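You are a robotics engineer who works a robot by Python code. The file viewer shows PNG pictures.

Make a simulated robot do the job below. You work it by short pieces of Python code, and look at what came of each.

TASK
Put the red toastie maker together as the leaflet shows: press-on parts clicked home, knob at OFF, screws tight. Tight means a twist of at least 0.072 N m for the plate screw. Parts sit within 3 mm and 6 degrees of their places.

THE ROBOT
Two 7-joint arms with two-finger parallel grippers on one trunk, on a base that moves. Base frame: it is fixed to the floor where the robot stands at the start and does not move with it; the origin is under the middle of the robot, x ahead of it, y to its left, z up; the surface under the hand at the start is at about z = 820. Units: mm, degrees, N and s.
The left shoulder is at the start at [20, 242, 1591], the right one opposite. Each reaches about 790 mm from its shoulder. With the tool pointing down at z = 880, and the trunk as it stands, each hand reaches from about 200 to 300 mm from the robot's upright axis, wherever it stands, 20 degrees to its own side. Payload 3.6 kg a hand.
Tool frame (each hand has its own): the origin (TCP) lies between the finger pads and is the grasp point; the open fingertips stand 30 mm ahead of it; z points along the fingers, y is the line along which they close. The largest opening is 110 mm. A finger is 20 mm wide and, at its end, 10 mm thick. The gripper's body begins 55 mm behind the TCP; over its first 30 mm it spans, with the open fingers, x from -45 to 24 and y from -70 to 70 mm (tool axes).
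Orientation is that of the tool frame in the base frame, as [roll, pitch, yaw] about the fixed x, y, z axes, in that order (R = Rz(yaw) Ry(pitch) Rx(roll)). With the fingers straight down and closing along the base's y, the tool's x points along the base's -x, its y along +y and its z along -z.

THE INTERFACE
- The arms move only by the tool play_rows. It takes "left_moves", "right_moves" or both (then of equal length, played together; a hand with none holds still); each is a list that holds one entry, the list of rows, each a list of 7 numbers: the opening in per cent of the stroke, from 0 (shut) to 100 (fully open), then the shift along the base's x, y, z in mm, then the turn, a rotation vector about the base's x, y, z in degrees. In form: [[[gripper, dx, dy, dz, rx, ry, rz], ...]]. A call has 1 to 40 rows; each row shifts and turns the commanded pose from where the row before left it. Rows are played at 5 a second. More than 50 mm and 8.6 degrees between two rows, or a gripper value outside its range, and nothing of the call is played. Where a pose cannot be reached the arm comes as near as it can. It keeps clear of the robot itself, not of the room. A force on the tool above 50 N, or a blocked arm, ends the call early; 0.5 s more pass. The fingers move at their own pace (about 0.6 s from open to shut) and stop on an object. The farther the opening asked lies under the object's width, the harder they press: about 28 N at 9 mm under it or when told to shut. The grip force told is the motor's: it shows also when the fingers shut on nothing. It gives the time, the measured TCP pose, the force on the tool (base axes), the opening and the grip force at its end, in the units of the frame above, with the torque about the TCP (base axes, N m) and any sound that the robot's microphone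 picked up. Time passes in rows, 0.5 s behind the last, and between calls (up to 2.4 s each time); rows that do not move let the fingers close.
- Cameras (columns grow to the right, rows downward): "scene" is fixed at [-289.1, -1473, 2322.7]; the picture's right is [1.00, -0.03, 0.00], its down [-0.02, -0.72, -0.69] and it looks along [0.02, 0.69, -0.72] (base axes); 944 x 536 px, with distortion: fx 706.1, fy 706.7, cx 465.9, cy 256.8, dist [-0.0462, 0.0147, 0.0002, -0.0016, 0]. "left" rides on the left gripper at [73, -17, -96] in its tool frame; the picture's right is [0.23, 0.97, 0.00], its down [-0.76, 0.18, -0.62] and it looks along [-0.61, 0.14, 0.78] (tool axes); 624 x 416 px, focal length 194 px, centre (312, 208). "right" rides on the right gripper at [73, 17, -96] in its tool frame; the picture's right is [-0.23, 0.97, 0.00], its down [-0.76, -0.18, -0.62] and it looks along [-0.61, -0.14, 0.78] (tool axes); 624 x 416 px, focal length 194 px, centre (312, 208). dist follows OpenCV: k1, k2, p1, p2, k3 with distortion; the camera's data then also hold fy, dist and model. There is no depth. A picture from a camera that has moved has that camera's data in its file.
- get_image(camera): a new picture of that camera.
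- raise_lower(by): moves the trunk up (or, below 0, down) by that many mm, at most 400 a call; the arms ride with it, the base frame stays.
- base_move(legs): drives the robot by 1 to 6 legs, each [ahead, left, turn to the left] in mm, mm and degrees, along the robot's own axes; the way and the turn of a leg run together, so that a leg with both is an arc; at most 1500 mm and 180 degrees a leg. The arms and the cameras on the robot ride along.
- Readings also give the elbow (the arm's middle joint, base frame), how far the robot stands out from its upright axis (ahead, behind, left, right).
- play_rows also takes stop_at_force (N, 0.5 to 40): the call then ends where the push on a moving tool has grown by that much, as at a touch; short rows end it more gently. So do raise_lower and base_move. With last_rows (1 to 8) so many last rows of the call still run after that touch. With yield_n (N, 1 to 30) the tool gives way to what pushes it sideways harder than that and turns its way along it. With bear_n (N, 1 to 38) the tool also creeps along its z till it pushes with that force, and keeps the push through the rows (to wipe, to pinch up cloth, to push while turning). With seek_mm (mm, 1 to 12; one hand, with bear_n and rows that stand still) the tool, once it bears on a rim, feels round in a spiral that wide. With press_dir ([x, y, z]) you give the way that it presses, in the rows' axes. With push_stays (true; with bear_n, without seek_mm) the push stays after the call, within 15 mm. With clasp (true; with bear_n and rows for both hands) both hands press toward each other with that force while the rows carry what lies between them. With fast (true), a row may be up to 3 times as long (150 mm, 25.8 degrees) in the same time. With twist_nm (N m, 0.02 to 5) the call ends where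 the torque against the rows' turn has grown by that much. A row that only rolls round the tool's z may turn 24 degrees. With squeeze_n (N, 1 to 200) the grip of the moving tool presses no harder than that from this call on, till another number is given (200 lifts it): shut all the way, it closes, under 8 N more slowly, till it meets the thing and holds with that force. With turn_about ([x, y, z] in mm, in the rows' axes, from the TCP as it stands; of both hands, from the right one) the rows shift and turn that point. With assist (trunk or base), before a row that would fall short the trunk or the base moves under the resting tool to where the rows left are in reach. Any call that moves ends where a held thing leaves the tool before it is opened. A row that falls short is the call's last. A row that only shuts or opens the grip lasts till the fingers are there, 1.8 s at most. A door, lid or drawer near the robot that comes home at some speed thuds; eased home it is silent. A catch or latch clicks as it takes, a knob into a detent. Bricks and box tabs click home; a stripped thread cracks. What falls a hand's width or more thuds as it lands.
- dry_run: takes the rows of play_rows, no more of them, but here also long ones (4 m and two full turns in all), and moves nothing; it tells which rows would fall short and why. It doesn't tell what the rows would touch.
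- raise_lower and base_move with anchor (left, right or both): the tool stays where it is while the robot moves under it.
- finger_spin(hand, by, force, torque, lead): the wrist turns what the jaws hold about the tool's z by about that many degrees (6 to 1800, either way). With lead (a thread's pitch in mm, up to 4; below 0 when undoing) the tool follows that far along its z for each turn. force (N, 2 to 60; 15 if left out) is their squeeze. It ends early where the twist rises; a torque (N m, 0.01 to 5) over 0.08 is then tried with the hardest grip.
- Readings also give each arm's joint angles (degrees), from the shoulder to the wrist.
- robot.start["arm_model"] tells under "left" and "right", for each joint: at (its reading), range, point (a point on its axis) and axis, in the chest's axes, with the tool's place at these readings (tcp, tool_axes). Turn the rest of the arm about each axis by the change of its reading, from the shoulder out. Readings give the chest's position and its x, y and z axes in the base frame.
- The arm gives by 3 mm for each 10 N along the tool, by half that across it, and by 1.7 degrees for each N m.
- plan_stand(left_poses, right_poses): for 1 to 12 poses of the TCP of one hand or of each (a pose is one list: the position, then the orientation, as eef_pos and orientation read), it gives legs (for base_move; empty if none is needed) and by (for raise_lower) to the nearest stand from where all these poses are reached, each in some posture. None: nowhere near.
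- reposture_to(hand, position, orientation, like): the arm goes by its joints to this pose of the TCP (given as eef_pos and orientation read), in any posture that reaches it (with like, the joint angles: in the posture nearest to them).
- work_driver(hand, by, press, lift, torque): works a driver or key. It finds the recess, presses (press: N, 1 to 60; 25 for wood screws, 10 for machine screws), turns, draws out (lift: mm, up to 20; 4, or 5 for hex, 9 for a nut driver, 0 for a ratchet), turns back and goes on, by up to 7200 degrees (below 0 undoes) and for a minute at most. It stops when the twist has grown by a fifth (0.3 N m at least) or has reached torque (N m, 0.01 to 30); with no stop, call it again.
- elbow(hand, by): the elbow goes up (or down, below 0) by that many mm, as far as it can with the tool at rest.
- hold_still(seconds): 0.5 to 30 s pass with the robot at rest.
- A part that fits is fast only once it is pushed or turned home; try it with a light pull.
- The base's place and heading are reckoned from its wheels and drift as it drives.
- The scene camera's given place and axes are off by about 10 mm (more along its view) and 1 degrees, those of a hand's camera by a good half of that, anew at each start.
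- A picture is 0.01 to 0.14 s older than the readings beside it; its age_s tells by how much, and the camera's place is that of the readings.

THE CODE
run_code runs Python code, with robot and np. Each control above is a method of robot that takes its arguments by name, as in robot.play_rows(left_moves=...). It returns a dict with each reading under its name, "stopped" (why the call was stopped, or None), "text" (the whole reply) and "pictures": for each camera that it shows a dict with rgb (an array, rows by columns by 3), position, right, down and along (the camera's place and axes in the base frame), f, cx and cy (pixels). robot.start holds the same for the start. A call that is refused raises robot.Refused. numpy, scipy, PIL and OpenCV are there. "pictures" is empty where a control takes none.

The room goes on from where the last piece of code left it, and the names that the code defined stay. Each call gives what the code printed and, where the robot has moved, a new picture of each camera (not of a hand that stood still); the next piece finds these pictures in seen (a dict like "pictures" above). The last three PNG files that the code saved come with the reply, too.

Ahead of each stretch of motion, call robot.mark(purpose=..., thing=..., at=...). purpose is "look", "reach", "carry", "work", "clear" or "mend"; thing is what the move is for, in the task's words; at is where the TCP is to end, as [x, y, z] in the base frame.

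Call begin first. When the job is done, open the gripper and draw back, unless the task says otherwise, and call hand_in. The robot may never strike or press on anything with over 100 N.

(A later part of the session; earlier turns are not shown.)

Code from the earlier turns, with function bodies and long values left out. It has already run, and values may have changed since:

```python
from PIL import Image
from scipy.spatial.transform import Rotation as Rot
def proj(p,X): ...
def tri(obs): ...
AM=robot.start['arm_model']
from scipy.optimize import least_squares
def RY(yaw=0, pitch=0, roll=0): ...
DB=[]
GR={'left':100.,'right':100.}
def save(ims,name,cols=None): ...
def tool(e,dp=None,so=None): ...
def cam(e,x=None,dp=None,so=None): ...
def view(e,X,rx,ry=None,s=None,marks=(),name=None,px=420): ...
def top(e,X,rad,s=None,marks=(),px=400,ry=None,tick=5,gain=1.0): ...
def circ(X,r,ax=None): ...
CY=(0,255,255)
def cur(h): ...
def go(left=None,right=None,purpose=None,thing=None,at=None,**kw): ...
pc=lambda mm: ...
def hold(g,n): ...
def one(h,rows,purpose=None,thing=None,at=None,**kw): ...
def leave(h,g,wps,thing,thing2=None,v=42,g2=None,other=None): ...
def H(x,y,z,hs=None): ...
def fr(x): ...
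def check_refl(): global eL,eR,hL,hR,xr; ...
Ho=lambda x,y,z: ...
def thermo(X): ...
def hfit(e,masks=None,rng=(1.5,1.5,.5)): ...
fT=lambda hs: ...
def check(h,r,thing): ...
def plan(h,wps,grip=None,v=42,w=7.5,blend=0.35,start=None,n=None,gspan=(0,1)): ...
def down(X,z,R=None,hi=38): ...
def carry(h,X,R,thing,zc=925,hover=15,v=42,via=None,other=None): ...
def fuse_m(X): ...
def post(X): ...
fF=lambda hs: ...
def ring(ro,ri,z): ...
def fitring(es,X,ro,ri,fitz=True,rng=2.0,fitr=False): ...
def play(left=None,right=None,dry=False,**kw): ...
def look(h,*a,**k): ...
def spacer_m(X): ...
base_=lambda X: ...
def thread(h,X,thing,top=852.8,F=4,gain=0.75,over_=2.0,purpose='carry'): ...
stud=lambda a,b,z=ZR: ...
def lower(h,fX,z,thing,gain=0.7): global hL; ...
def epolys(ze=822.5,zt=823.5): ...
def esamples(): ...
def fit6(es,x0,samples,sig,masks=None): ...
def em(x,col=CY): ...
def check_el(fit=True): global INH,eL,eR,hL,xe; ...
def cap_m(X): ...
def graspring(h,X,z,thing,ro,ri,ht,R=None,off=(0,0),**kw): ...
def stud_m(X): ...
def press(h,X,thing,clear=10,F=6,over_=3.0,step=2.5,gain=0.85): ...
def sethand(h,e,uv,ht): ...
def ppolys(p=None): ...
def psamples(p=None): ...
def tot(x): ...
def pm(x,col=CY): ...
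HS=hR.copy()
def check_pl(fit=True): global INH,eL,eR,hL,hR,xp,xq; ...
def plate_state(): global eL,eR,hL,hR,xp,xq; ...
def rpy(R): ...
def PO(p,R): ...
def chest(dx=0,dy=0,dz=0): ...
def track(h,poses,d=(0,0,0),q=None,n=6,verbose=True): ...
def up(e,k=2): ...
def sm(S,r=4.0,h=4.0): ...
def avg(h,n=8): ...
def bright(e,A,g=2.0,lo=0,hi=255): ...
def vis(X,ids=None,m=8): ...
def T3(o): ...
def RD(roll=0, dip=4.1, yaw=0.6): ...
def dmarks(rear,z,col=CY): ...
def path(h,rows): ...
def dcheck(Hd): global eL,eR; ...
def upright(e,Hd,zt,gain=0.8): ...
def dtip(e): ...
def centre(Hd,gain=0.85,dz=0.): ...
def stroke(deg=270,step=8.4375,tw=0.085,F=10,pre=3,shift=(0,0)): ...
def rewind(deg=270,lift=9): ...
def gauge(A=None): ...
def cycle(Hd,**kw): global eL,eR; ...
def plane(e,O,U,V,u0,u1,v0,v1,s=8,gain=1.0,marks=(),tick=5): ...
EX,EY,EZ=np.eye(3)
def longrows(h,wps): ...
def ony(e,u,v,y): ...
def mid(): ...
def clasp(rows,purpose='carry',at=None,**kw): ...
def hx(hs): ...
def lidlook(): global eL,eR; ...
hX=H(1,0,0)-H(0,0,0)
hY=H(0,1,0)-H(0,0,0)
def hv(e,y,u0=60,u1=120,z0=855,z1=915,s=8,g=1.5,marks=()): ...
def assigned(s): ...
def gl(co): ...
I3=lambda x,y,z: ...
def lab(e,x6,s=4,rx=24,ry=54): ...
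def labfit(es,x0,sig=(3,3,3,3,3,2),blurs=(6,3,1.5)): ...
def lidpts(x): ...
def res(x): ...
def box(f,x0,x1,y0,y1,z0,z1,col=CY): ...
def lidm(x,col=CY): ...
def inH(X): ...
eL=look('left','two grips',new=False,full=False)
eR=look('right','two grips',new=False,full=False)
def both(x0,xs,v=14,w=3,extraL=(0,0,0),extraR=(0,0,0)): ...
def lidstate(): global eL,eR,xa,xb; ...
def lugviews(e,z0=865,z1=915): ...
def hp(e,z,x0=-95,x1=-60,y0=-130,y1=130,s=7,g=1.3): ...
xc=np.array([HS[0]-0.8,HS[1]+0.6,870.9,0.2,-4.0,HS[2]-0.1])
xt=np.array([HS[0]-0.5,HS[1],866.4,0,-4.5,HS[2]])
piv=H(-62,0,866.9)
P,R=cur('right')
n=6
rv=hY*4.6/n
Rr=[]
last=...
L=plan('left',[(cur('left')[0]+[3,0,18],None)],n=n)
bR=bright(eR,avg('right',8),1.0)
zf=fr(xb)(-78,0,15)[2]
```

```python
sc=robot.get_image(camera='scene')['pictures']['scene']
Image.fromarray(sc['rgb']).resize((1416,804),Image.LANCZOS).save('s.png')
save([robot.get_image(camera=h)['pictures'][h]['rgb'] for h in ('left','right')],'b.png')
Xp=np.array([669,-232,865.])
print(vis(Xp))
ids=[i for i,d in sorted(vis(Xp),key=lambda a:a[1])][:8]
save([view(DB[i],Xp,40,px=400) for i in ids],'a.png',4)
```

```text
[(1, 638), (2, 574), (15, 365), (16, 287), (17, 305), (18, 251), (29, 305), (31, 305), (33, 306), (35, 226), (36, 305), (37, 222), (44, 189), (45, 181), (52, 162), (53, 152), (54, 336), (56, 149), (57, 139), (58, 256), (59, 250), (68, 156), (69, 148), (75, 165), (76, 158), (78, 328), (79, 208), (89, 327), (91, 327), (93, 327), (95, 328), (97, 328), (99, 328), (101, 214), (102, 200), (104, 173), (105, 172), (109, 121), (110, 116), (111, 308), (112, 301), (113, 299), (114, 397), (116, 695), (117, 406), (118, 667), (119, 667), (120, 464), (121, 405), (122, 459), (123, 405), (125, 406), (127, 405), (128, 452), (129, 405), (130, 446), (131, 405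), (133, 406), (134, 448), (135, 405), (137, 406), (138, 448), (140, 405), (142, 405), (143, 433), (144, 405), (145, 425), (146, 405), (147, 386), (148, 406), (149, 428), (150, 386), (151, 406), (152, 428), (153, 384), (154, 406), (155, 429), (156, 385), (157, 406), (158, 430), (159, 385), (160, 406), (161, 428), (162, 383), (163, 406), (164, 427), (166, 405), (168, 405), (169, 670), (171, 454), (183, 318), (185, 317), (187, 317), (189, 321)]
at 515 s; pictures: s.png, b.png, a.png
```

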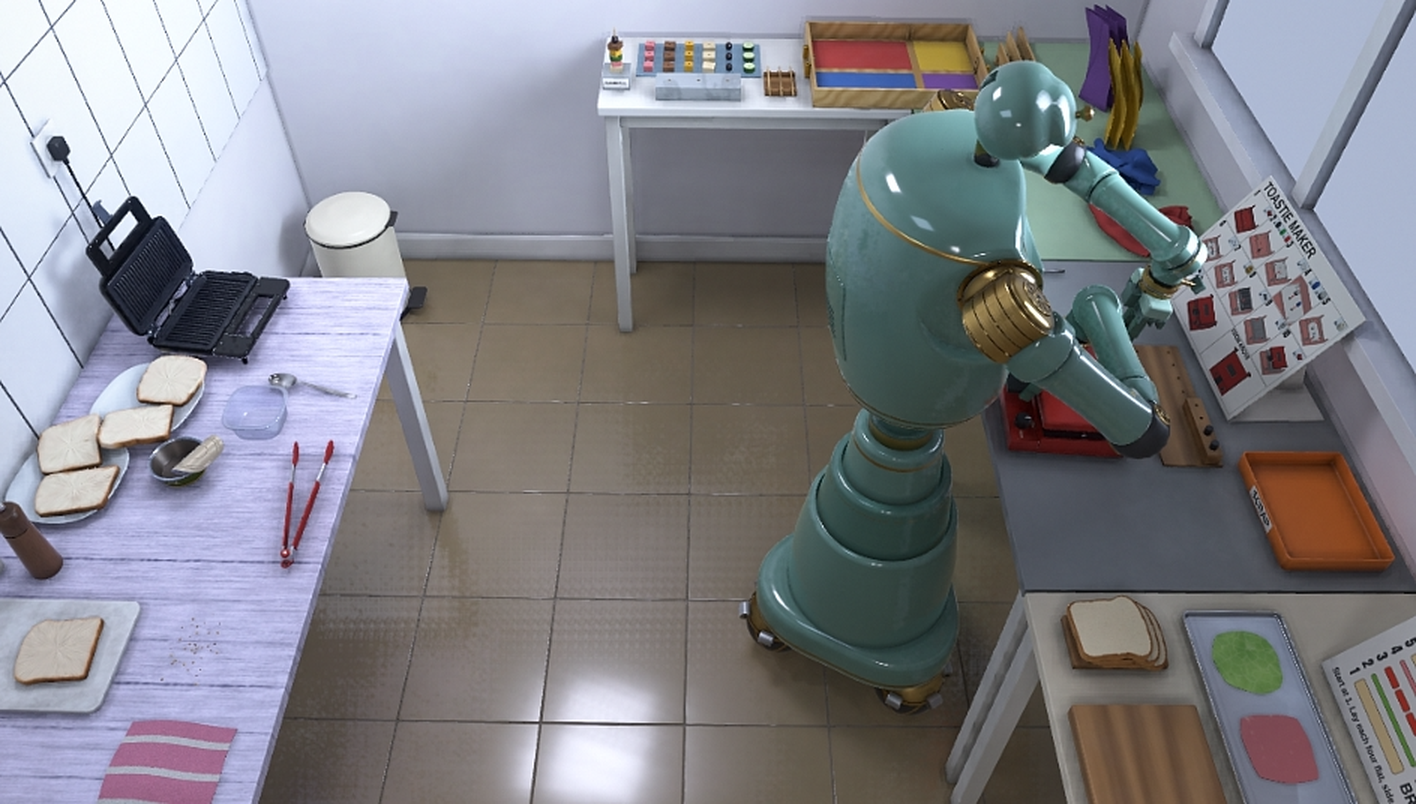

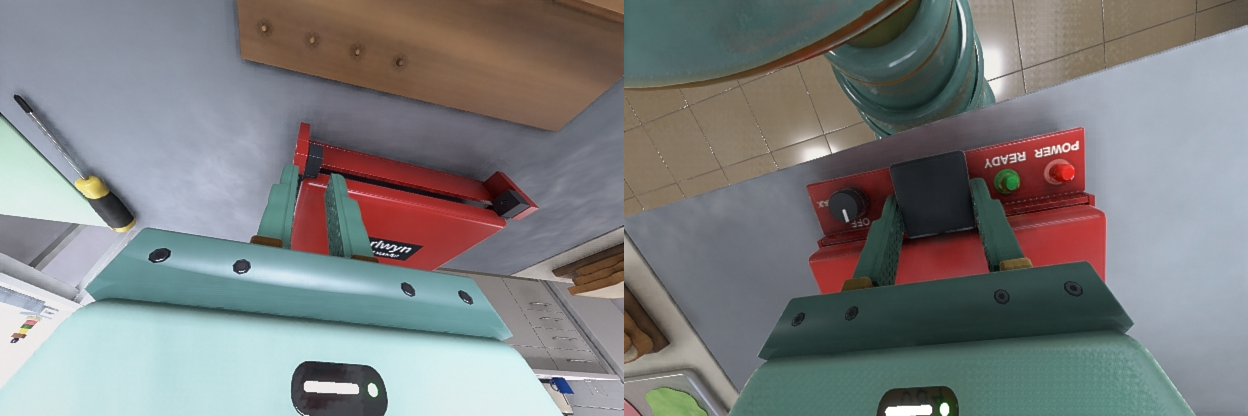

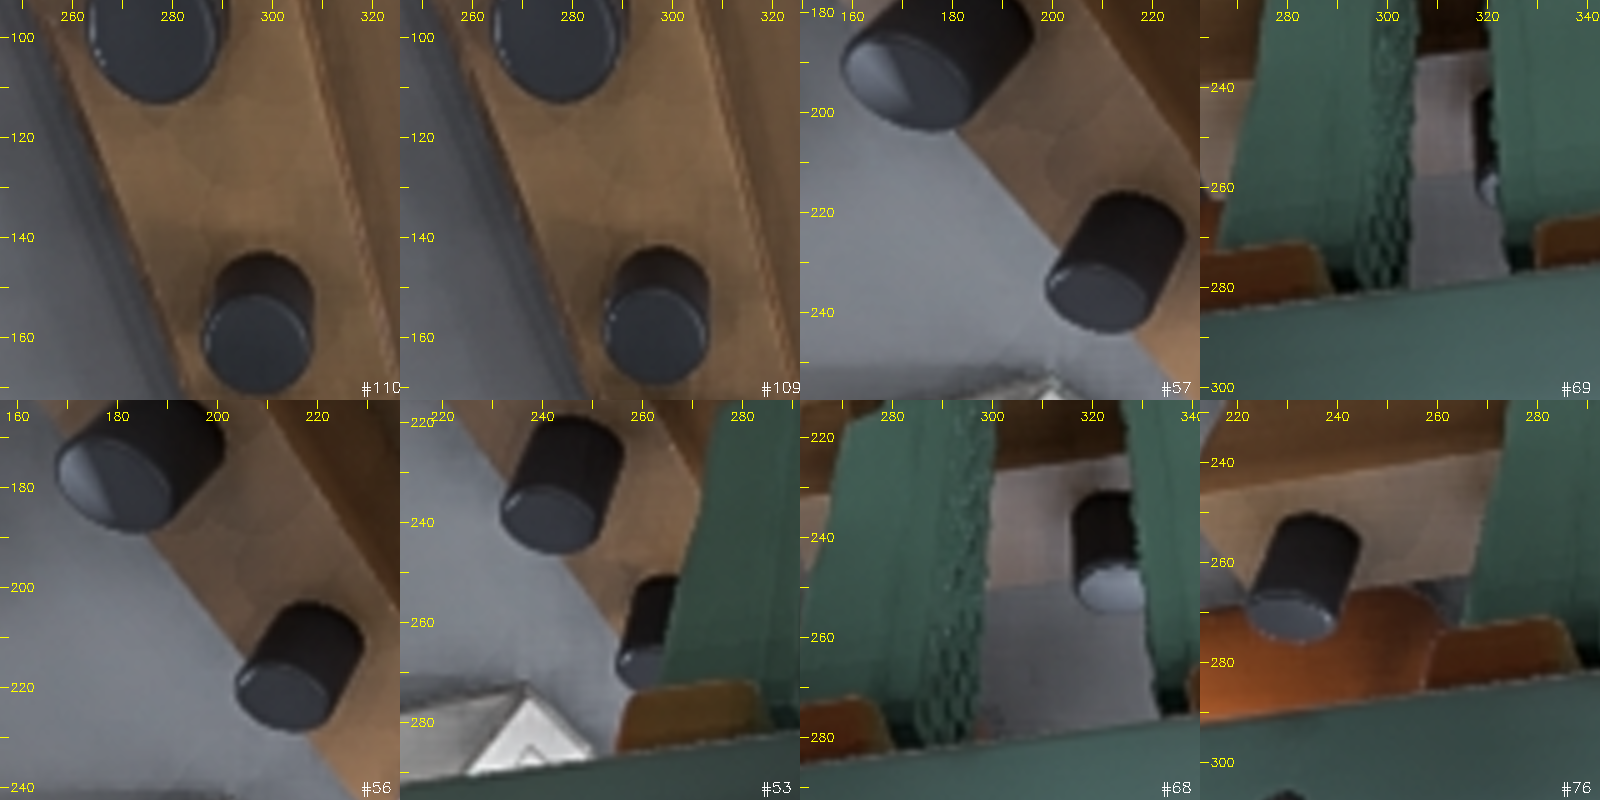

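```python
ids=[109,57,44,79,102,35,111,183]
save([top(DB[i],[669,-232,872],22,ry=36,px=400,gain=1.6) for i in ids],'a.png',4)
save([view(DB[i],Xp,26,px=400) for i in [44,79,102,35,111,113,183,189]],'b.png',4)
```

```text
at 515 s; pictures: a.png, b.png
```

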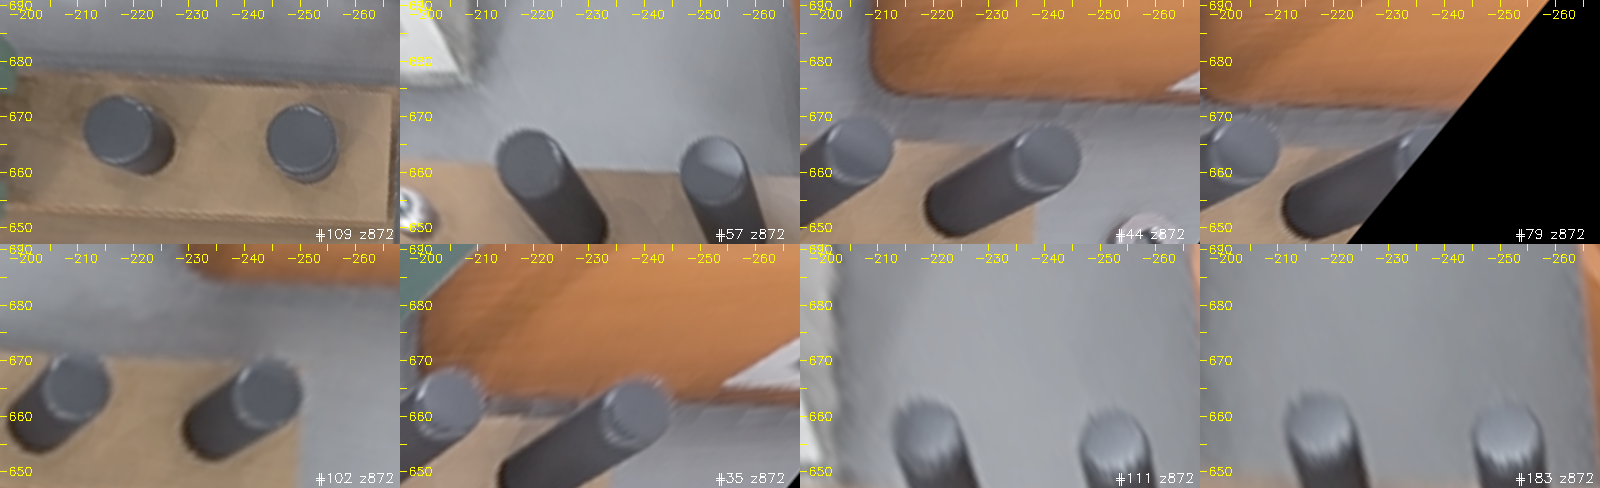

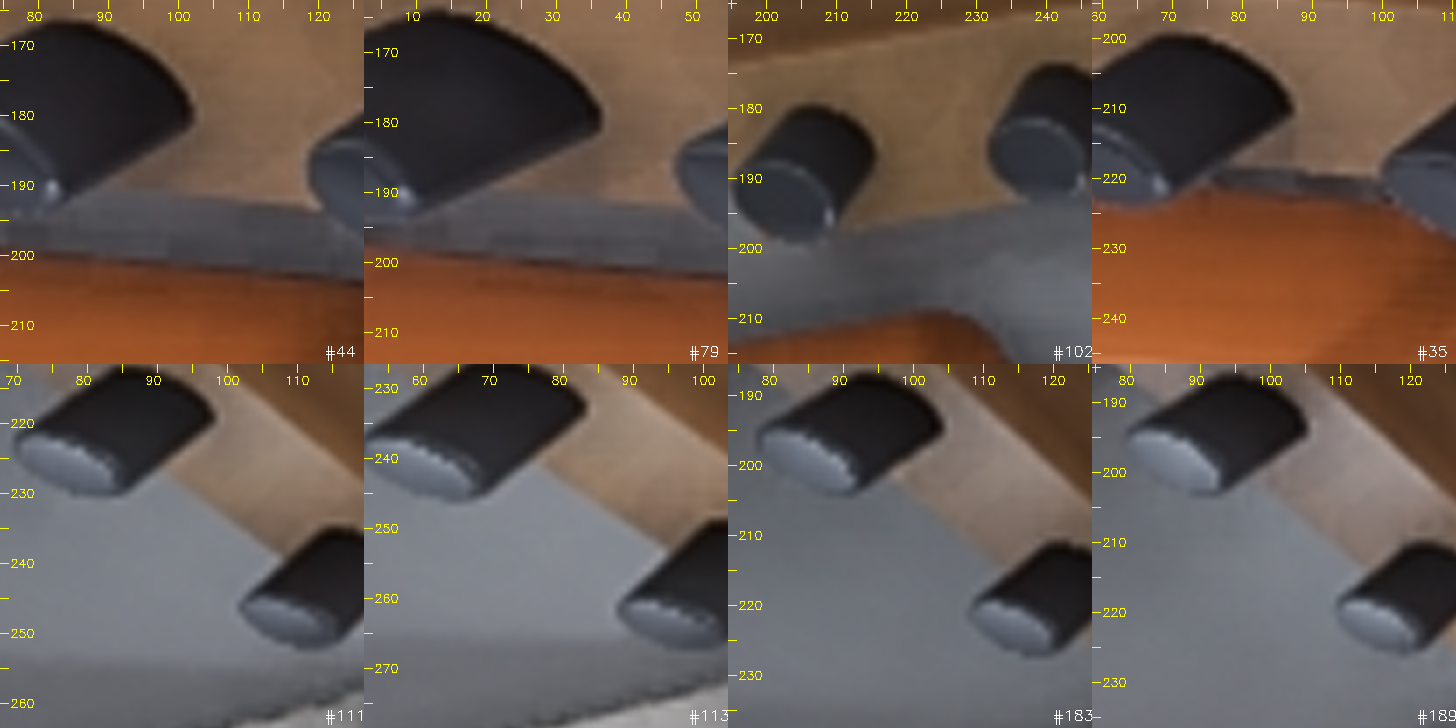

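```python
oa={109:(667.3,-215.5),57:(661.5,-217.6),44:(663.8,-204.7),102:(665.1,-207.7),35:(662,-202.5),111:(657,-218.6),183:(658.5,-217)}
ob={109:(665.5,-248.5),57:(660.2,-250.7),44:(662.3,-238.4),102:(663.7,-242.2),35:(660.5,-236.5),111:(655,-252.2),183:(656.5,-251)}
PN=[]
for o in (oa,ob):
    X,er=tri([(cam(DB[i]),*proj(cam(DB[i]),np.array([*xy,872.]))) for i,xy in o.items()]); print(X.round(2),er); PN.append(X)
def pinm(X,L=22,r=6.): return [(circ(X,r),CY),(circ(X-[0,0,L],r),CY)]
for L in (22,):
    save([view(DB[i],PN[0]/2+PN[1]/2-[0,0,8],44,marks=pinm(PN[0],L)+pinm(PN[1],L),px=440) for i in [109,57,44,102,111,183]],'a.png',3)
```

```text
[ 669.52 -212.68  864.62] [array([-1.1, -0.1]), array([-1.4, -0.9]), array([-0.3,  0.1]), array([-0.7,  0.8]), array([-0.9, -0.2]), array([1.7, 0.4]), array([1.5, 0.3])]
[ 667.59 -248.39  864.84] [array([-1.7, -1. ]), array([-0.9, -0.8]), array([-0.2, -0.1]), array([-0.5,  0.4]), array([-0.6, -0.3]), array([1.3, 0.5]), array([1.2, 0.5])]
at 515 s; pictures: a.png
```

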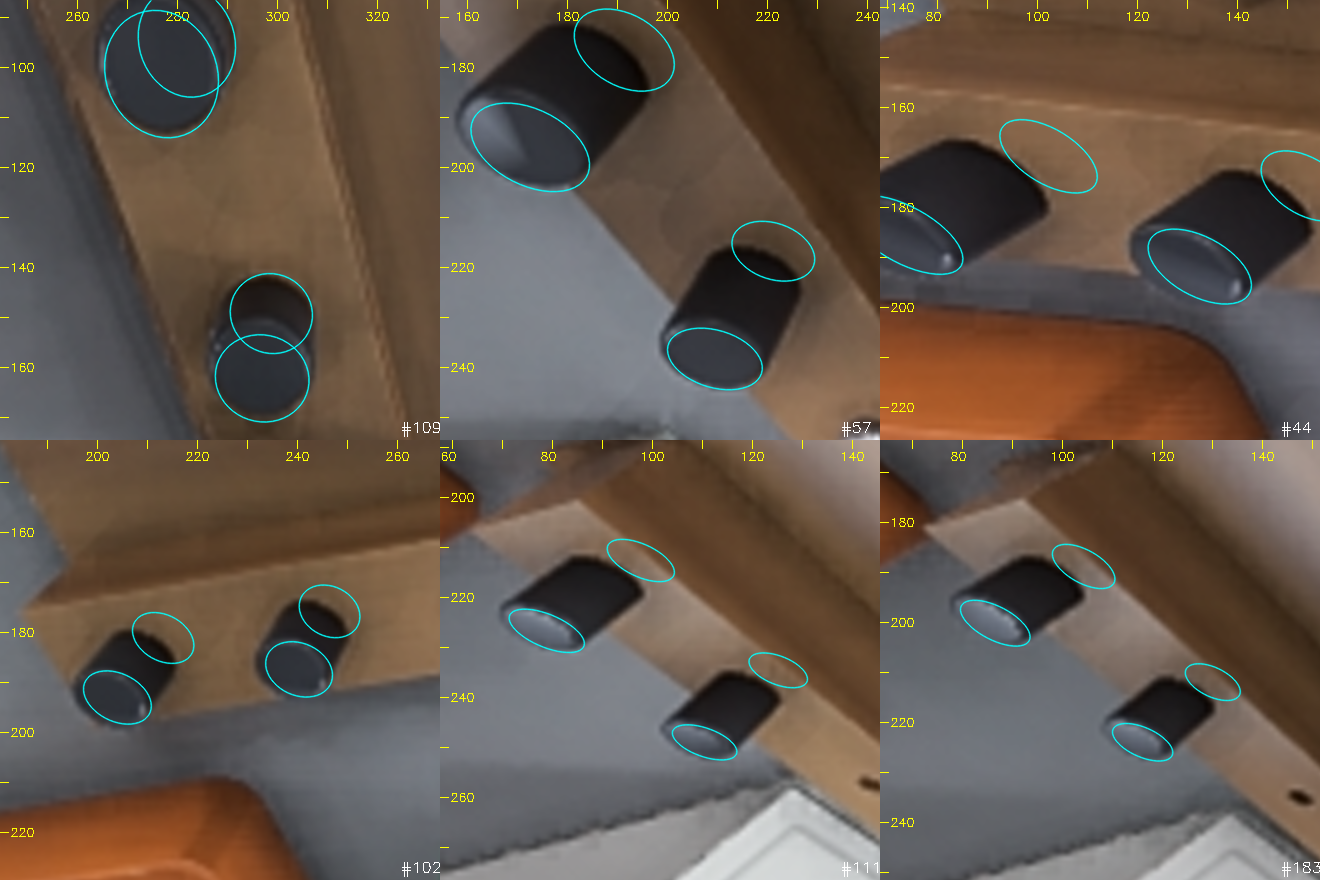

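```python
from scipy.spatial import ConvexHull
from scipy.ndimage import map_coordinates, gaussian_filter
from scipy.optimize import minimize
def sil(c,X0,X1,r,n=60):
    a=(X1-X0)/np.linalg.norm(X1-X0); u=np.cross(a,[0.3,0.5,0.81]); u/=np.linalg.norm(u); v=np.cross(a,u)
    p=np.r_[proj(c,circ(X0,r,np.array([u,v]))),proj(c,circ(X1,r,np.array([u,v])))]
    hh=p[ConvexHull(p).vertices]; hh=np.r_[hh,hh[:1]]; s=np.r_[0,np.cumsum(np.linalg.norm(np.diff(hh,axis=0),axis=1))]
    t=np.linspace(0,s[-1],n,endpoint=False); f=lambda t: np.stack([np.interp(t%s[-1],s,hh[:,k]) for k in range(2)],1)
    q=f(t); d=f(t+0.5)-f(t-0.5); d/=np.linalg.norm(d,axis=1)[:,None]
    return q,np.stack([d[:,1],-d[:,0]],1)
def edgepts(img,q,nn,rng=3.):
    ts=np.arange(-rng,rng+.01,0.1); P=q[:,None]+ts[None,:,None]*nn[:,None]
    g=np.stack([map_coordinates(img[...,k],[P[...,1],P[...,0]],order=3,prefilter=True) for k in range(3)],-1)
    d=np.linalg.norm(np.gradient(g,axis=1),axis=-1)*np.exp(-(ts/(1.3*rng))**2); k=d.argmax(1)
    return ts[k],d.max(1)*10
ids=[109,110,57,56,44,45,102,101,35,111,183]
for j in range(2):
    x=np.array([*PN[j][:2],865.,849.5,6.7])
    for it in range(5):
        obs=[]
        for i in ids:
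            c=cam(DB[i]); q,nn=sil(c,x[:3],np.r_[x[:2],x[3]],x[4]); t,w=edgepts(gaussian_filter(c['rgb'].astype(float),(0.5,0.5,0)),q,nn,2.5 if it<2 else 1.5)
            obs.append((c,q+t[:,None]*nn,nn,w>8))
        def res(x):
            out=[]
            for c,p,nn,ok in obs:
                q,_=sil(c,x[:3],np.r_[x[:2],x[3]],x[4],n=200); out.append(((p@np.ones(2)*0+(p*nn).sum(1))-(nn@q.T).max(1))[ok])
            return np.concatenate(out)
        s=least_squares(res,x,loss='soft_l1',f_scale=0.5,diff_step=1e-5); x=s.x
    print(j,x.round(2),np.median(abs(s.fun)).round(2)); PN[j]=x[:3].copy(); PL=x[2]-x[3]; PRAD=x[4]
save([view(DB[i],PN[0]/2+PN[1]/2-[0,0,8],44,marks=pinm(PN[0],PL,PRAD)+pinm(PN[1],PL,PRAD),px=440) for i in [109,57,44,102,111,183]],'a.png',3)
```

```text
0 [ 669.11 -213.99  865.09  850.7     6.7 ] 0.19
1 [ 667.27 -249.57  865.32  850.97    6.69] 0.19
at 515 s; pictures: a.png
```

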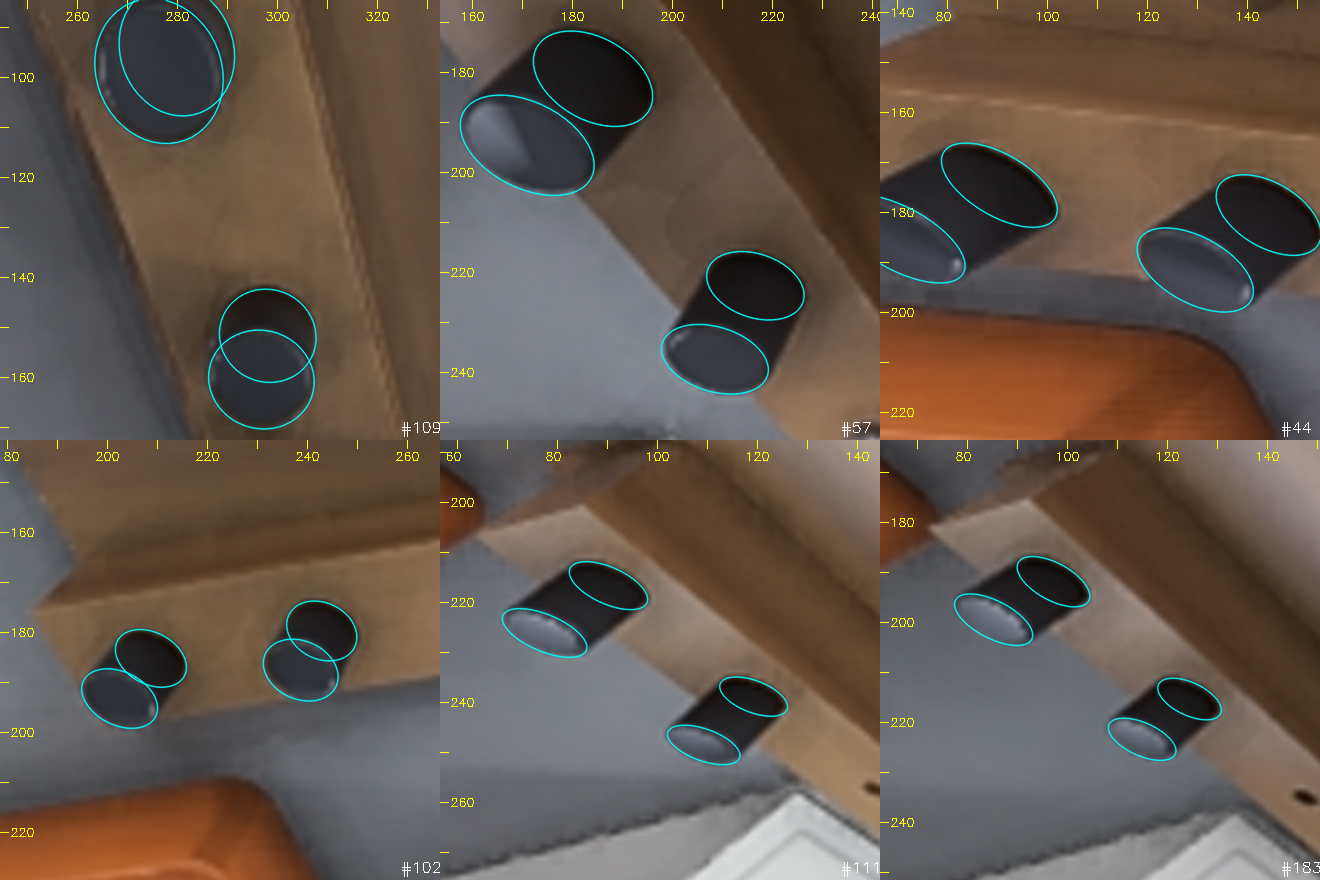

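```python
print([(d['id'],d['cam'],d['tag']) for d in DB if 'leaf' in d['tag']])
import glob,os
print(sorted(glob.glob('*.png'))[:80])
# leaflet plane
O=np.array([740,0,837.]); Vv=np.array([0.58,0,1.]); Vv/=np.linalg.norm(Vv)
Xl=O+Vv*60+[0,-100,0]
print(sorted(vis(Xl),key=lambda a:a[1])[:12])
```

```text
[(8, 'left', 'leaflet')]
['a.png', 'b.png', 'c.png', 's.png']
[(84, 202), (83, 205), (102, 223), (85, 328), (46, 330), (171, 381), (182, 385), (66, 392), (62, 395), (64, 395), (122, 435), (183, 436)]
at 515 s; pictures: none, as the robot has not moved
```

```python
ims=[]
for i in [8,84]:
    ims.append(plane(DB[i],O,-EY,Vv,-70,180,-20,170,s=3.2,tick=10))
save(ims,'a.png',2)
Image.fromarray(DB[8]['rgb']).resize((1248,832),Image.LANCZOS).save('b.png')
```

```text
at 515 s; pictures: a.png, b.png
```

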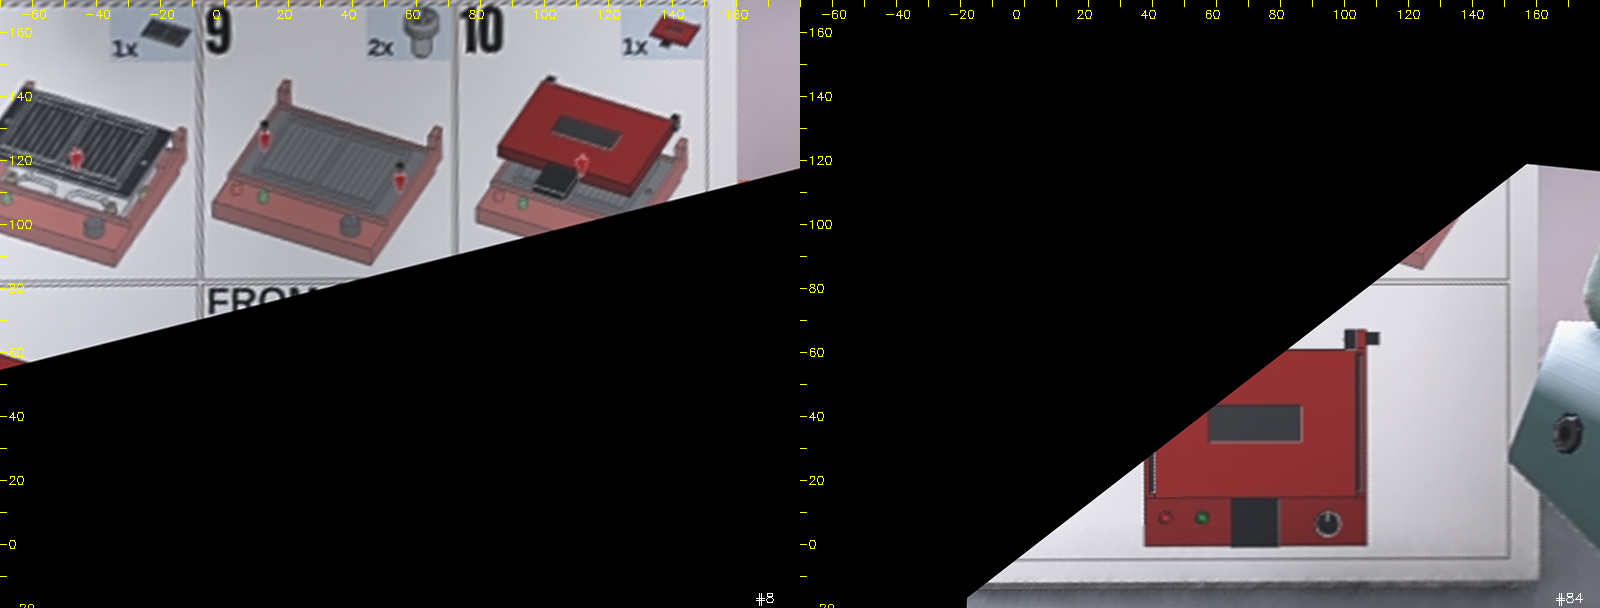

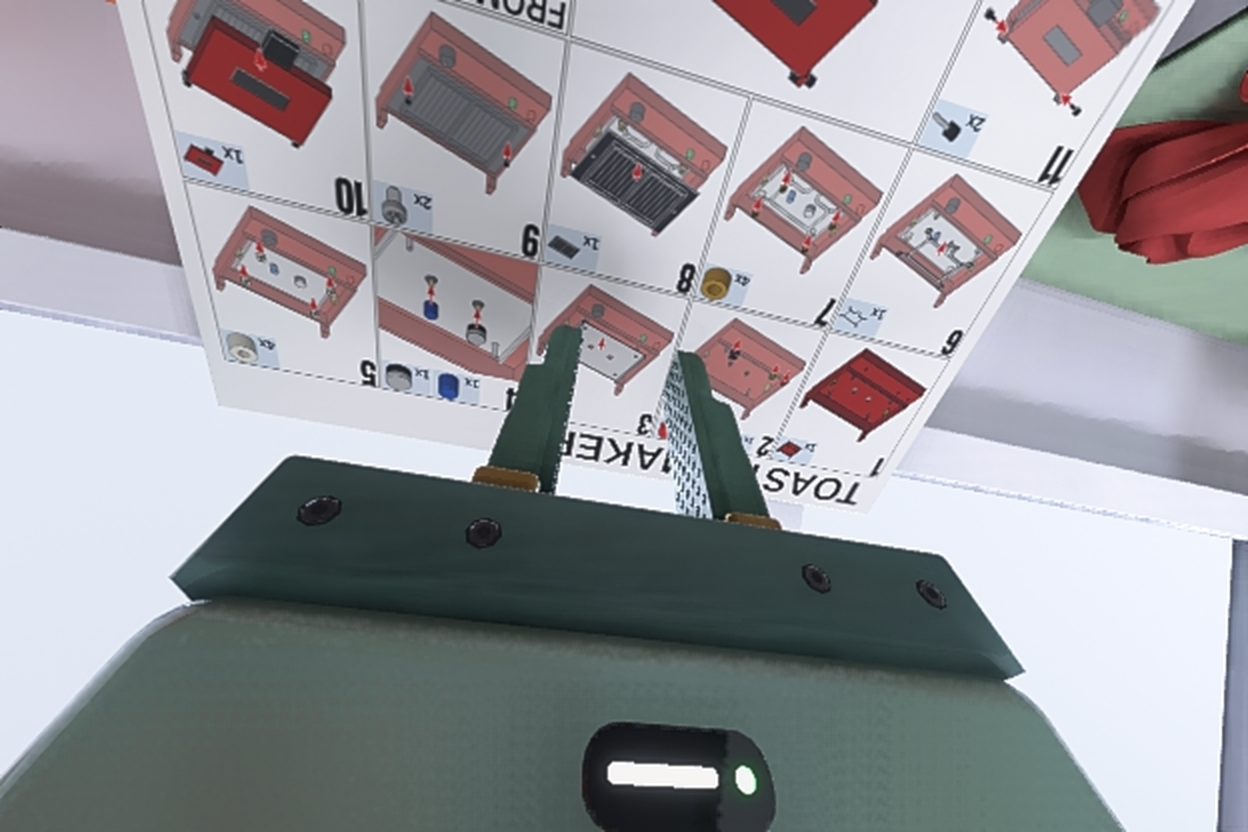

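```python
print(AM['left']['range'],AM['right']['range'])
HL=H(91.2,119.9,877.2); HR=H(91.2,-119.9,877.2); print(HL,HR,hX,hY)
def pinpose(R,a,head,c):  # TCP such that the head centre (tool coords c) is at head
    return np.array(head,float)-R@np.array(c,float)
th=20; c=[2,0,26]
print('RIGHT, camera up')
for yp in (-30,):
    Rp=RY(yp,th); Ri=RY(-95.3,-(90-th))
    track('right',[([340,-113,960],RY(-5,-15)),([560,-235,960],RY(yp,10)),(pinpose(Rp,0,PN[1]-[0,0,6],c),Rp),(pinpose(Rp,0,PN[1]+[0,0,50],c),Rp),([570,-320,920],RY(-70,-25)),(pinpose(Ri,0,HR-hY*40,c),Ri),(pinpose(Ri,0,HR-hY*7,c),Ri)])
print('LEFT, camera up, via +yaw')
for yp in (-33,):
    Rp=RY(yp,th); Ri=RY(84.7,-(90-th))
    track('left',[([600,-100,960],RY(-110,10)),(pinpose(Rp,0,PN[0]+[0,0,40],c),Rp),(pinpose(Rp,0,PN[0]-[0,0,6],c),Rp),(pinpose(Rp,0,PN[0]+[0,0,50],c),Rp),([600,0,960],RY(30,-20)),(pinpose(Ri,0,HL+hY*40,c),Ri),(pinpose(Ri,0,HL+hY*7,c),Ri)])
th=45; c=[-6,0,26]
print('RIGHT, camera below')
Rp=RY(180,-th); Ri=RY(84.7,90-th)
track('right',[([340,-113,960],RY(-5,-15)),([500,-200,980],RY(90,0)),(pinpose(Rp,0,PN[1]+[0,0,50],c),Rp),(pinpose(Rp,0,PN[1]-[0,0,6],c),Rp),(pinpose(Ri,0,HR-hY*40,c),Ri),(pinpose(Ri,0,HR-hY*7,c),Ri)])
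print('LEFT, camera below')
Rp=RY(-200,-th); Ri=RY(-95.3,90-th)
track('left',[(pinpose(Rp,0,PN[0]+[0,0,50],c),Rp),(pinpose(Rp,0,PN[0]-[0,0,6],c),Rp),([600,0,960],RY(-150,0)),(pinpose(Ri,0,HL+hY*40,c),Ri),(pinpose(Ri,0,HL+hY*7,c),Ri)])
```

```text
[[-66.0, 170.0], [-23.0, 147.0], [-147.0, 147.0], [2.0, 144.0], [-164.0, 164.0], [-164.0, 164.0], [-172.0, 172.0]] [[-66.0, 170.0], [-23.0, 147.0], [-147.0, 147.0], [2.0, 144.0], [-164.0, 164.0], [-164.0, 164.0], [-172.0, 172.0]]
[543.17705857 -10.92949603 877.2       ] [ 521.07021686 -249.70832161  877.2       ] [ 0.99574156 -0.09218866  0.        ] [0.09218866 0.99574156 0.        ]
RIGHT, camera up
[ 340 -113  960] [  63.   11.  -92.  116.  109. -111.  145.] err 0.0 el [ 432. -403. 1130.] wr [ 389. -117. 1144.]
[ 560 -235  960] [  69.   27.  -86.  102.   93. -110.  140.] err 0.0 el [ 429. -488. 1170.] wr [ 531. -219. 1147.]
[ 661. -246.  884.] [ 65.  17. -87.  72.  71. -92. 119.] err 0.0 el [ 433. -433. 1141.] wr [ 605. -214. 1063.]
[ 661. -246.  940.] [  69.   20.  -85.   80.   79. -100.  124.] err 0.0 el [ 442. -448. 1166.] wr [ 605. -214. 1119.]
[ 570 -320  920] [ 57.  43. -71.  87. 113. -87. 131.] err 0.0 el [ 368. -563. 1148.] wr [ 597. -395. 1092.]
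[ 515. -315.  884.] [ 21.  46. -46.  82. 146. -65.  94.] err 0.0 el [ 254. -581. 1075.] wr [ 499. -492.  949.]
[ 518. -282.  884.] [ 23.  43. -48.  83. 142. -61.  96.] err 0.0 el [ 261. -569. 1067.] wr [ 502. -459.  949.]
LEFT, camera up, via +yaw
[ 600 -100  960] [ 70.  16. -81.  78. 105. -97. -20.] err 0.0 el [ 450.  170. 1171.] wr [ 611.  -69. 1147.]
[ 663. -210.  930.] [ 68.  -5. -83.  55.  75. -77.  52.] err 0.0 el [ 444.   58. 1158.] wr [ 609. -175. 1109.]
[ 663. -210.  884.] [ 64.  -8. -84.  46.  72. -69.  45.] err 0.0 el [ 432.   40. 1141.] wr [ 609. -175. 1063.]
[ 663. -210.  940.] [ 69.  -4. -82.  57.  76. -79.  53.] err 0.0 el [ 447.   61. 1162.] wr [ 609. -175. 1119.]
[600   0 960] [  72.   25.  -82.   72.  125. -106.  108.] err 0.0 el [ 441.  220. 1186.] wr [ 656.   32. 1139.]
[549.  54. 884.] [ 38.  41. -59.  64. 158. -81.  93.] err 0.0 el [ 320.  296. 1088.] wr [566. 232. 949.]
[546.  21. 884.] [ 38.  39. -60.  68. 154. -76.  93.] err 0.0 el [ 322.  288. 1083.] wr [563. 199. 949.]
RIGHT, camera below
[ 340 -113  960] [  63.   11.  -92.  116.  109. -111.  145.] err 0.0 el [ 432. -403. 1130.] wr [ 389. -117. 1144.]
[ 500 -200  980] [  57.   23.  -70.  109.  105. -129.   33.] err 0.0 el [ 408. -470. 1120.] wr [ 500. -200. 1170.]
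[ 653. -250.  938.] [ 65.  31. -93.  99.  38. -81. -70.] err 0.0 el [ 411. -506. 1151.] wr [ 519. -250. 1072.]
[ 653. -250.  882.] [ 60.  28. -96.  91.  30. -73. -69.] err 0.0 el [ 404. -491. 1127.] wr [ 519. -250. 1016.]
[ 515. -312.  891.] [ 42.  55. -71.  99. 114. -49. -54.] err 0.0 el [ 295. -613. 1139.] wr [ 503. -446. 1026.]
[ 518. -279.  891.] [ 44.  52. -73.  99. 108. -47. -48.] err 0.0 el [ 309. -598. 1130.] wr [ 506. -413. 1026.]
LEFT, camera below
[ 656. -209.  938.] [ 61.   4. -87.  77.  36. -71. -93.] err 0.0 el [ 428.  104. 1120.] wr [ 530. -163. 1072.]
[ 656. -209.  882.] [ 57.   1. -90.  67.  29. -61. -93.] err 0.0 el [ 415.   88. 1103.] wr [ 530. -163. 1016.]
[600   0 960] [  65.   27.  -74.   89.  101. -111.  -56.] err 0.0 el [ 424.  230. 1157.] wr [ 600.    0. 1150.]
[549.  51. 891.] [ 37.  44. -54.  85. 119. -75. -58.] err 0.0 el [ 312.  313. 1099.] wr [ 561.  185. 1026.]
[546.  19. 891.] [ 38.  41. -55.  87. 115. -72. -54.] err 0.0 el [ 319.  301. 1092.] wr [ 558.  152. 1026.]
at 515 s; pictures: none, as the robot has not moved
```

```python
TH=25.; APIN=np.array([np.sin(np.radians(TH)),0,np.cos(np.radians(TH))]); CPIN=np.array([4.5,0,26.3])
HC=[p-[0,0,PL/2] for p in PN]
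RpR=RY(-35,TH); GP_R=HC[1]-RpR@CPIN; print(GP_R, (GP_R+RpR@[10,0,30])[2], RpR@APIN)
P,R=cur('right')
wps=[(P+[16,-1.3,42],R,20),([470,-185,952],RY(-14,-4)),(GP_R+[-8,3,42],RY(-34,TH-2)),(GP_R+[0,0,24],RpR,12)]
g0=GR['right']; GR['right']=pc(59); rows=plan('right',wps); GR['right']=g0
for p,Rr in path('right',rows): print(p.round(),(p+Rr@[0,0,30]).round(), (p+Rr@[73,17,-96]).round())
eR=leave('right',59,wps,'lid','hinge pin',g2=23)
save([view(eR,PN[1]-[0,0,7],50,marks=pinm(PN[0],PL,PRAD)+pinm(PN[1],PL,PRAD),px=600)],'a.png')
```

```text
[ 661.51032958 -245.53498169  883.88148962] 852.4660733949048 [-0.  0. -1.]
[ 355. -114.  909.] [ 343. -113.  881.] [ 327.  -94. 1026.]
[ 362. -114.  927.] [ 350. -113.  899.] [ 334.  -94. 1044.]
[ 377. -122.  940.] [ 365. -121.  913.] [ 347. -101. 1057.]
[ 407. -142.  946.] [ 399. -141.  917.] [ 366. -118. 1058.]
[ 441. -165.  949.] [ 436. -164.  919.] [ 389. -136. 1056.]
[ 476. -184.  949.] [ 474. -184.  920.] [ 415. -151. 1049.]
[ 513. -199.  946.] [ 514. -199.  916.] [ 446. -157. 1039.]
[ 552. -211.  940.] [ 555. -213.  911.] [ 480. -160. 1025.]
[ 590. -223.  935.] [ 596. -226.  906.] [ 515. -164. 1011.]
[ 629. -235.  929.] [ 637. -240.  901.] [ 552. -167.  996.]
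[ 654. -243.  922.] [ 664. -250.  894.] [ 577. -170.  981.]
[ 660. -245.  912.] [ 670. -252.  884.] [ 582. -170.  968.]
[ 662. -246.  908.] [ 672. -253.  881.] [ 584. -170.  964.]
dry: every row is in reach
t 519.5 stopped: None
  right [660.4, -245.6, 907.3] [179.8, 24.5, 145.0] F [-0.3, -0.1, 0.0] T [-0.01, 0.03, 0.01] w 23.3 g 0.2 q [65.0, 16.7, -85.4, 76.5, 69.9, -99.8, 130.4] el [433.7, -434.3, 1142.2]
  > right joints allow a turn about the tool's z of: [80.0, -300.0]
  base [120.3, -132.2, -0.1] chest [146.2, -129.3, 1290.7]
#201 right matched 24 err 0.57 new 0 P [ 660.78 -245.35  907.1 ] rot [  0.19 -24.52 -34.93] dp [-0.66  0.44  0.56  0.   -0.02 -0.02] so [ 1.56 -0.92 -0.05  0.04]
at 520 s; pictures: scene, right, a.png
```

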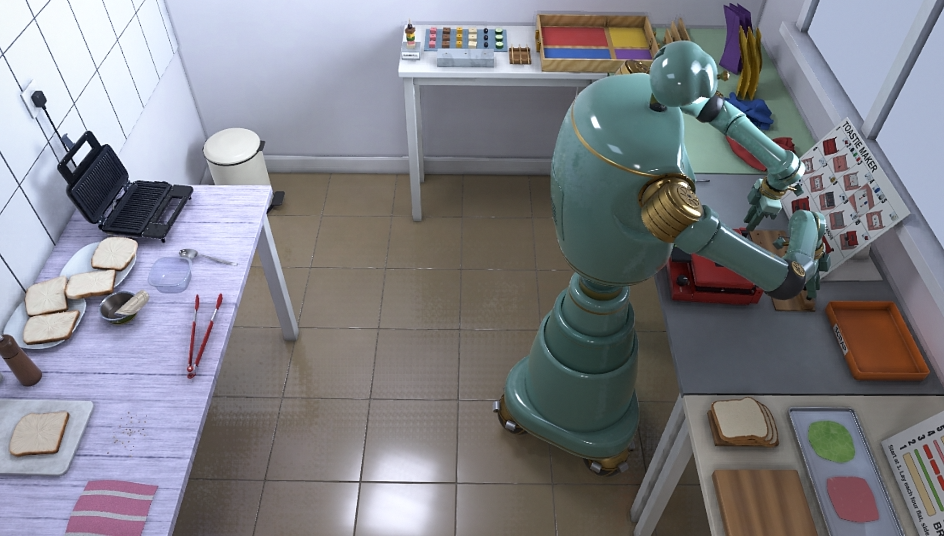

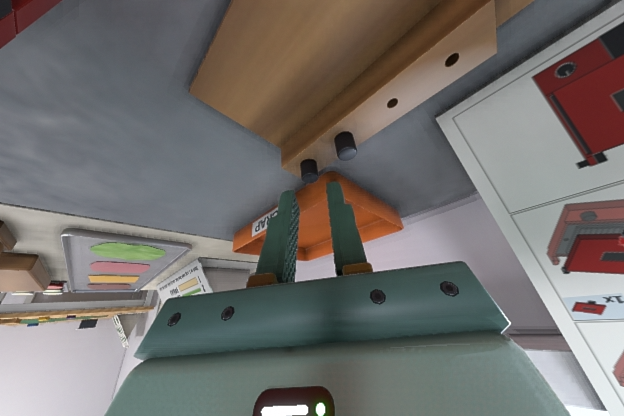

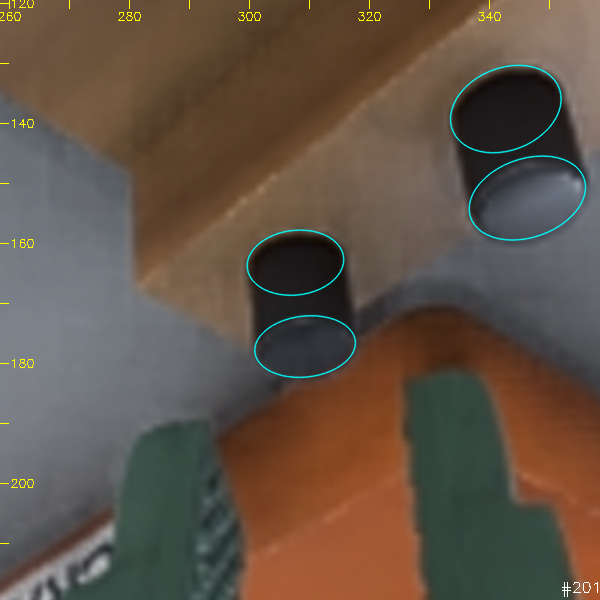

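```python
eL=look('left','lid released',new=False,full=False)
b=lugviews(eL)
save([view(DB[199],H(95,103,880),40,px=500),view(eL,H(95,103,880),40,px=500),view(DB[199],H(95,-103,880),40,px=500),view(eL,H(95,-103,880),40,px=500)],'b.png',2)
```

```text
#202 left matched 5 err 0.63 new 0 P [549.75 -27.52 939.86] rot [  0.1  -10.02 174.86] dp [-0.53  0.3  -0.27  0.02  0.01 -0.02] so [ 1.56 -0.92 -0.05  0.04]
at 520 s; pictures: a.png, b.png
```

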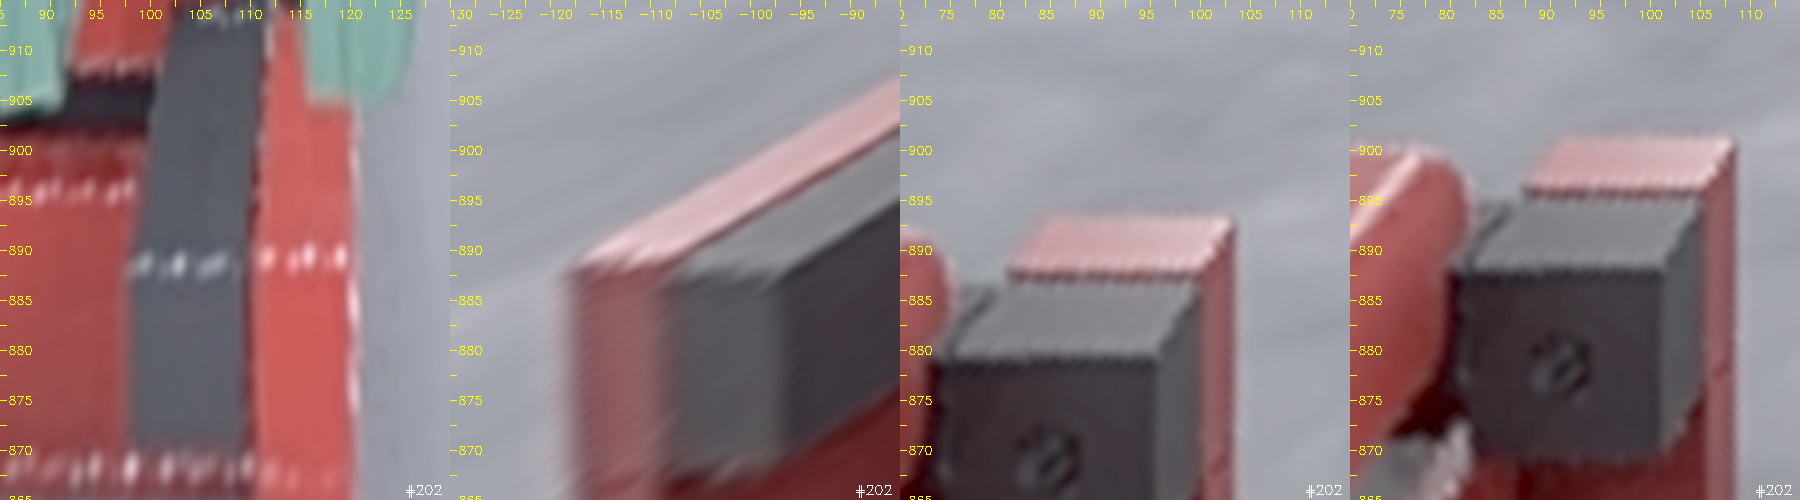

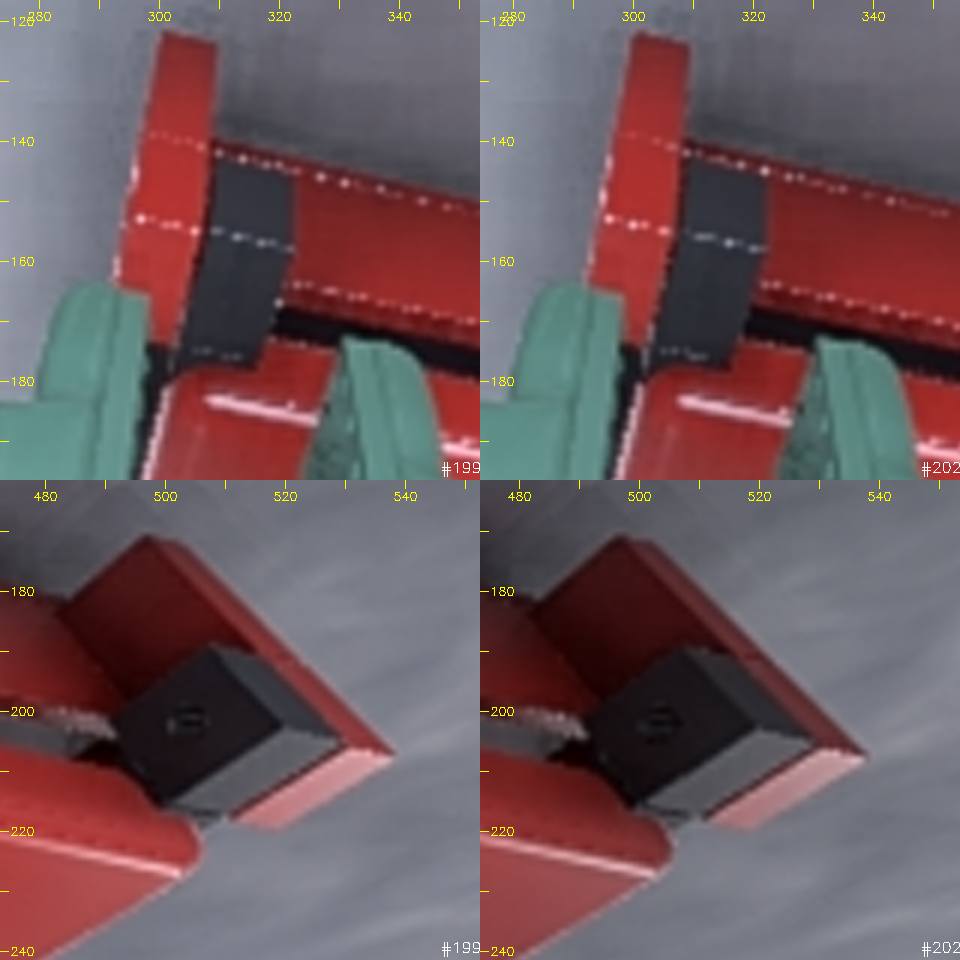

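```python
rows=plan('right',[(GP_R+[0,0,0.2],RpR,8)])
r=one('right',rows,'reach','hinge pin',GP_R,stop_at_force=5)
eR=look('right','at pin',new=False,full=False)
P,R=tool(eR); print('head in tool',R.T@(HC[1]-P),'corner z',(P+R@[10,0,30])[2])
save([view(eR,PN[1]-[0,0,7],40,marks=pinm(PN[0],PL,PRAD)+pinm(PN[1],PL,PRAD),px=600),view(eR,PN[1]-[0,0,7],40,px=600)],'a.png')
```

```text
dry: every row is in reach
t 521.1 stopped: None
  right [662.2, -245.0, 883.2] [-179.8, 24.9, 144.7] F [-0.4, -0.5, 2.8] T [0.02, -0.06, -0.03] w 23.3 g 0.0 q [63.1, 14.9, -86.1, 71.7, 66.5, -96.0, 128.4] el [430.3, -423.7, 1132.4]
  > right joints allow a turn about the tool's z of: [80.0, -300.0]
  base [120.3, -132.2, -0.1] chest [145.9, -129.3, 1290.7]
#203 right matched 9 err 0.61 new 0 P [ 662.52 -246.07  883.24] rot [ -0.17 -24.9  -35.24] dp [-0.85 -0.6   0.48  0.01 -0.01  0.02] so [ 1.56 -0.92 -0.05  0.04]
head in tool [ 5.21424209 -0.0369204  25.24247495] corner z 851.8134656409856
at 521 s; pictures: scene, right, a.png
```

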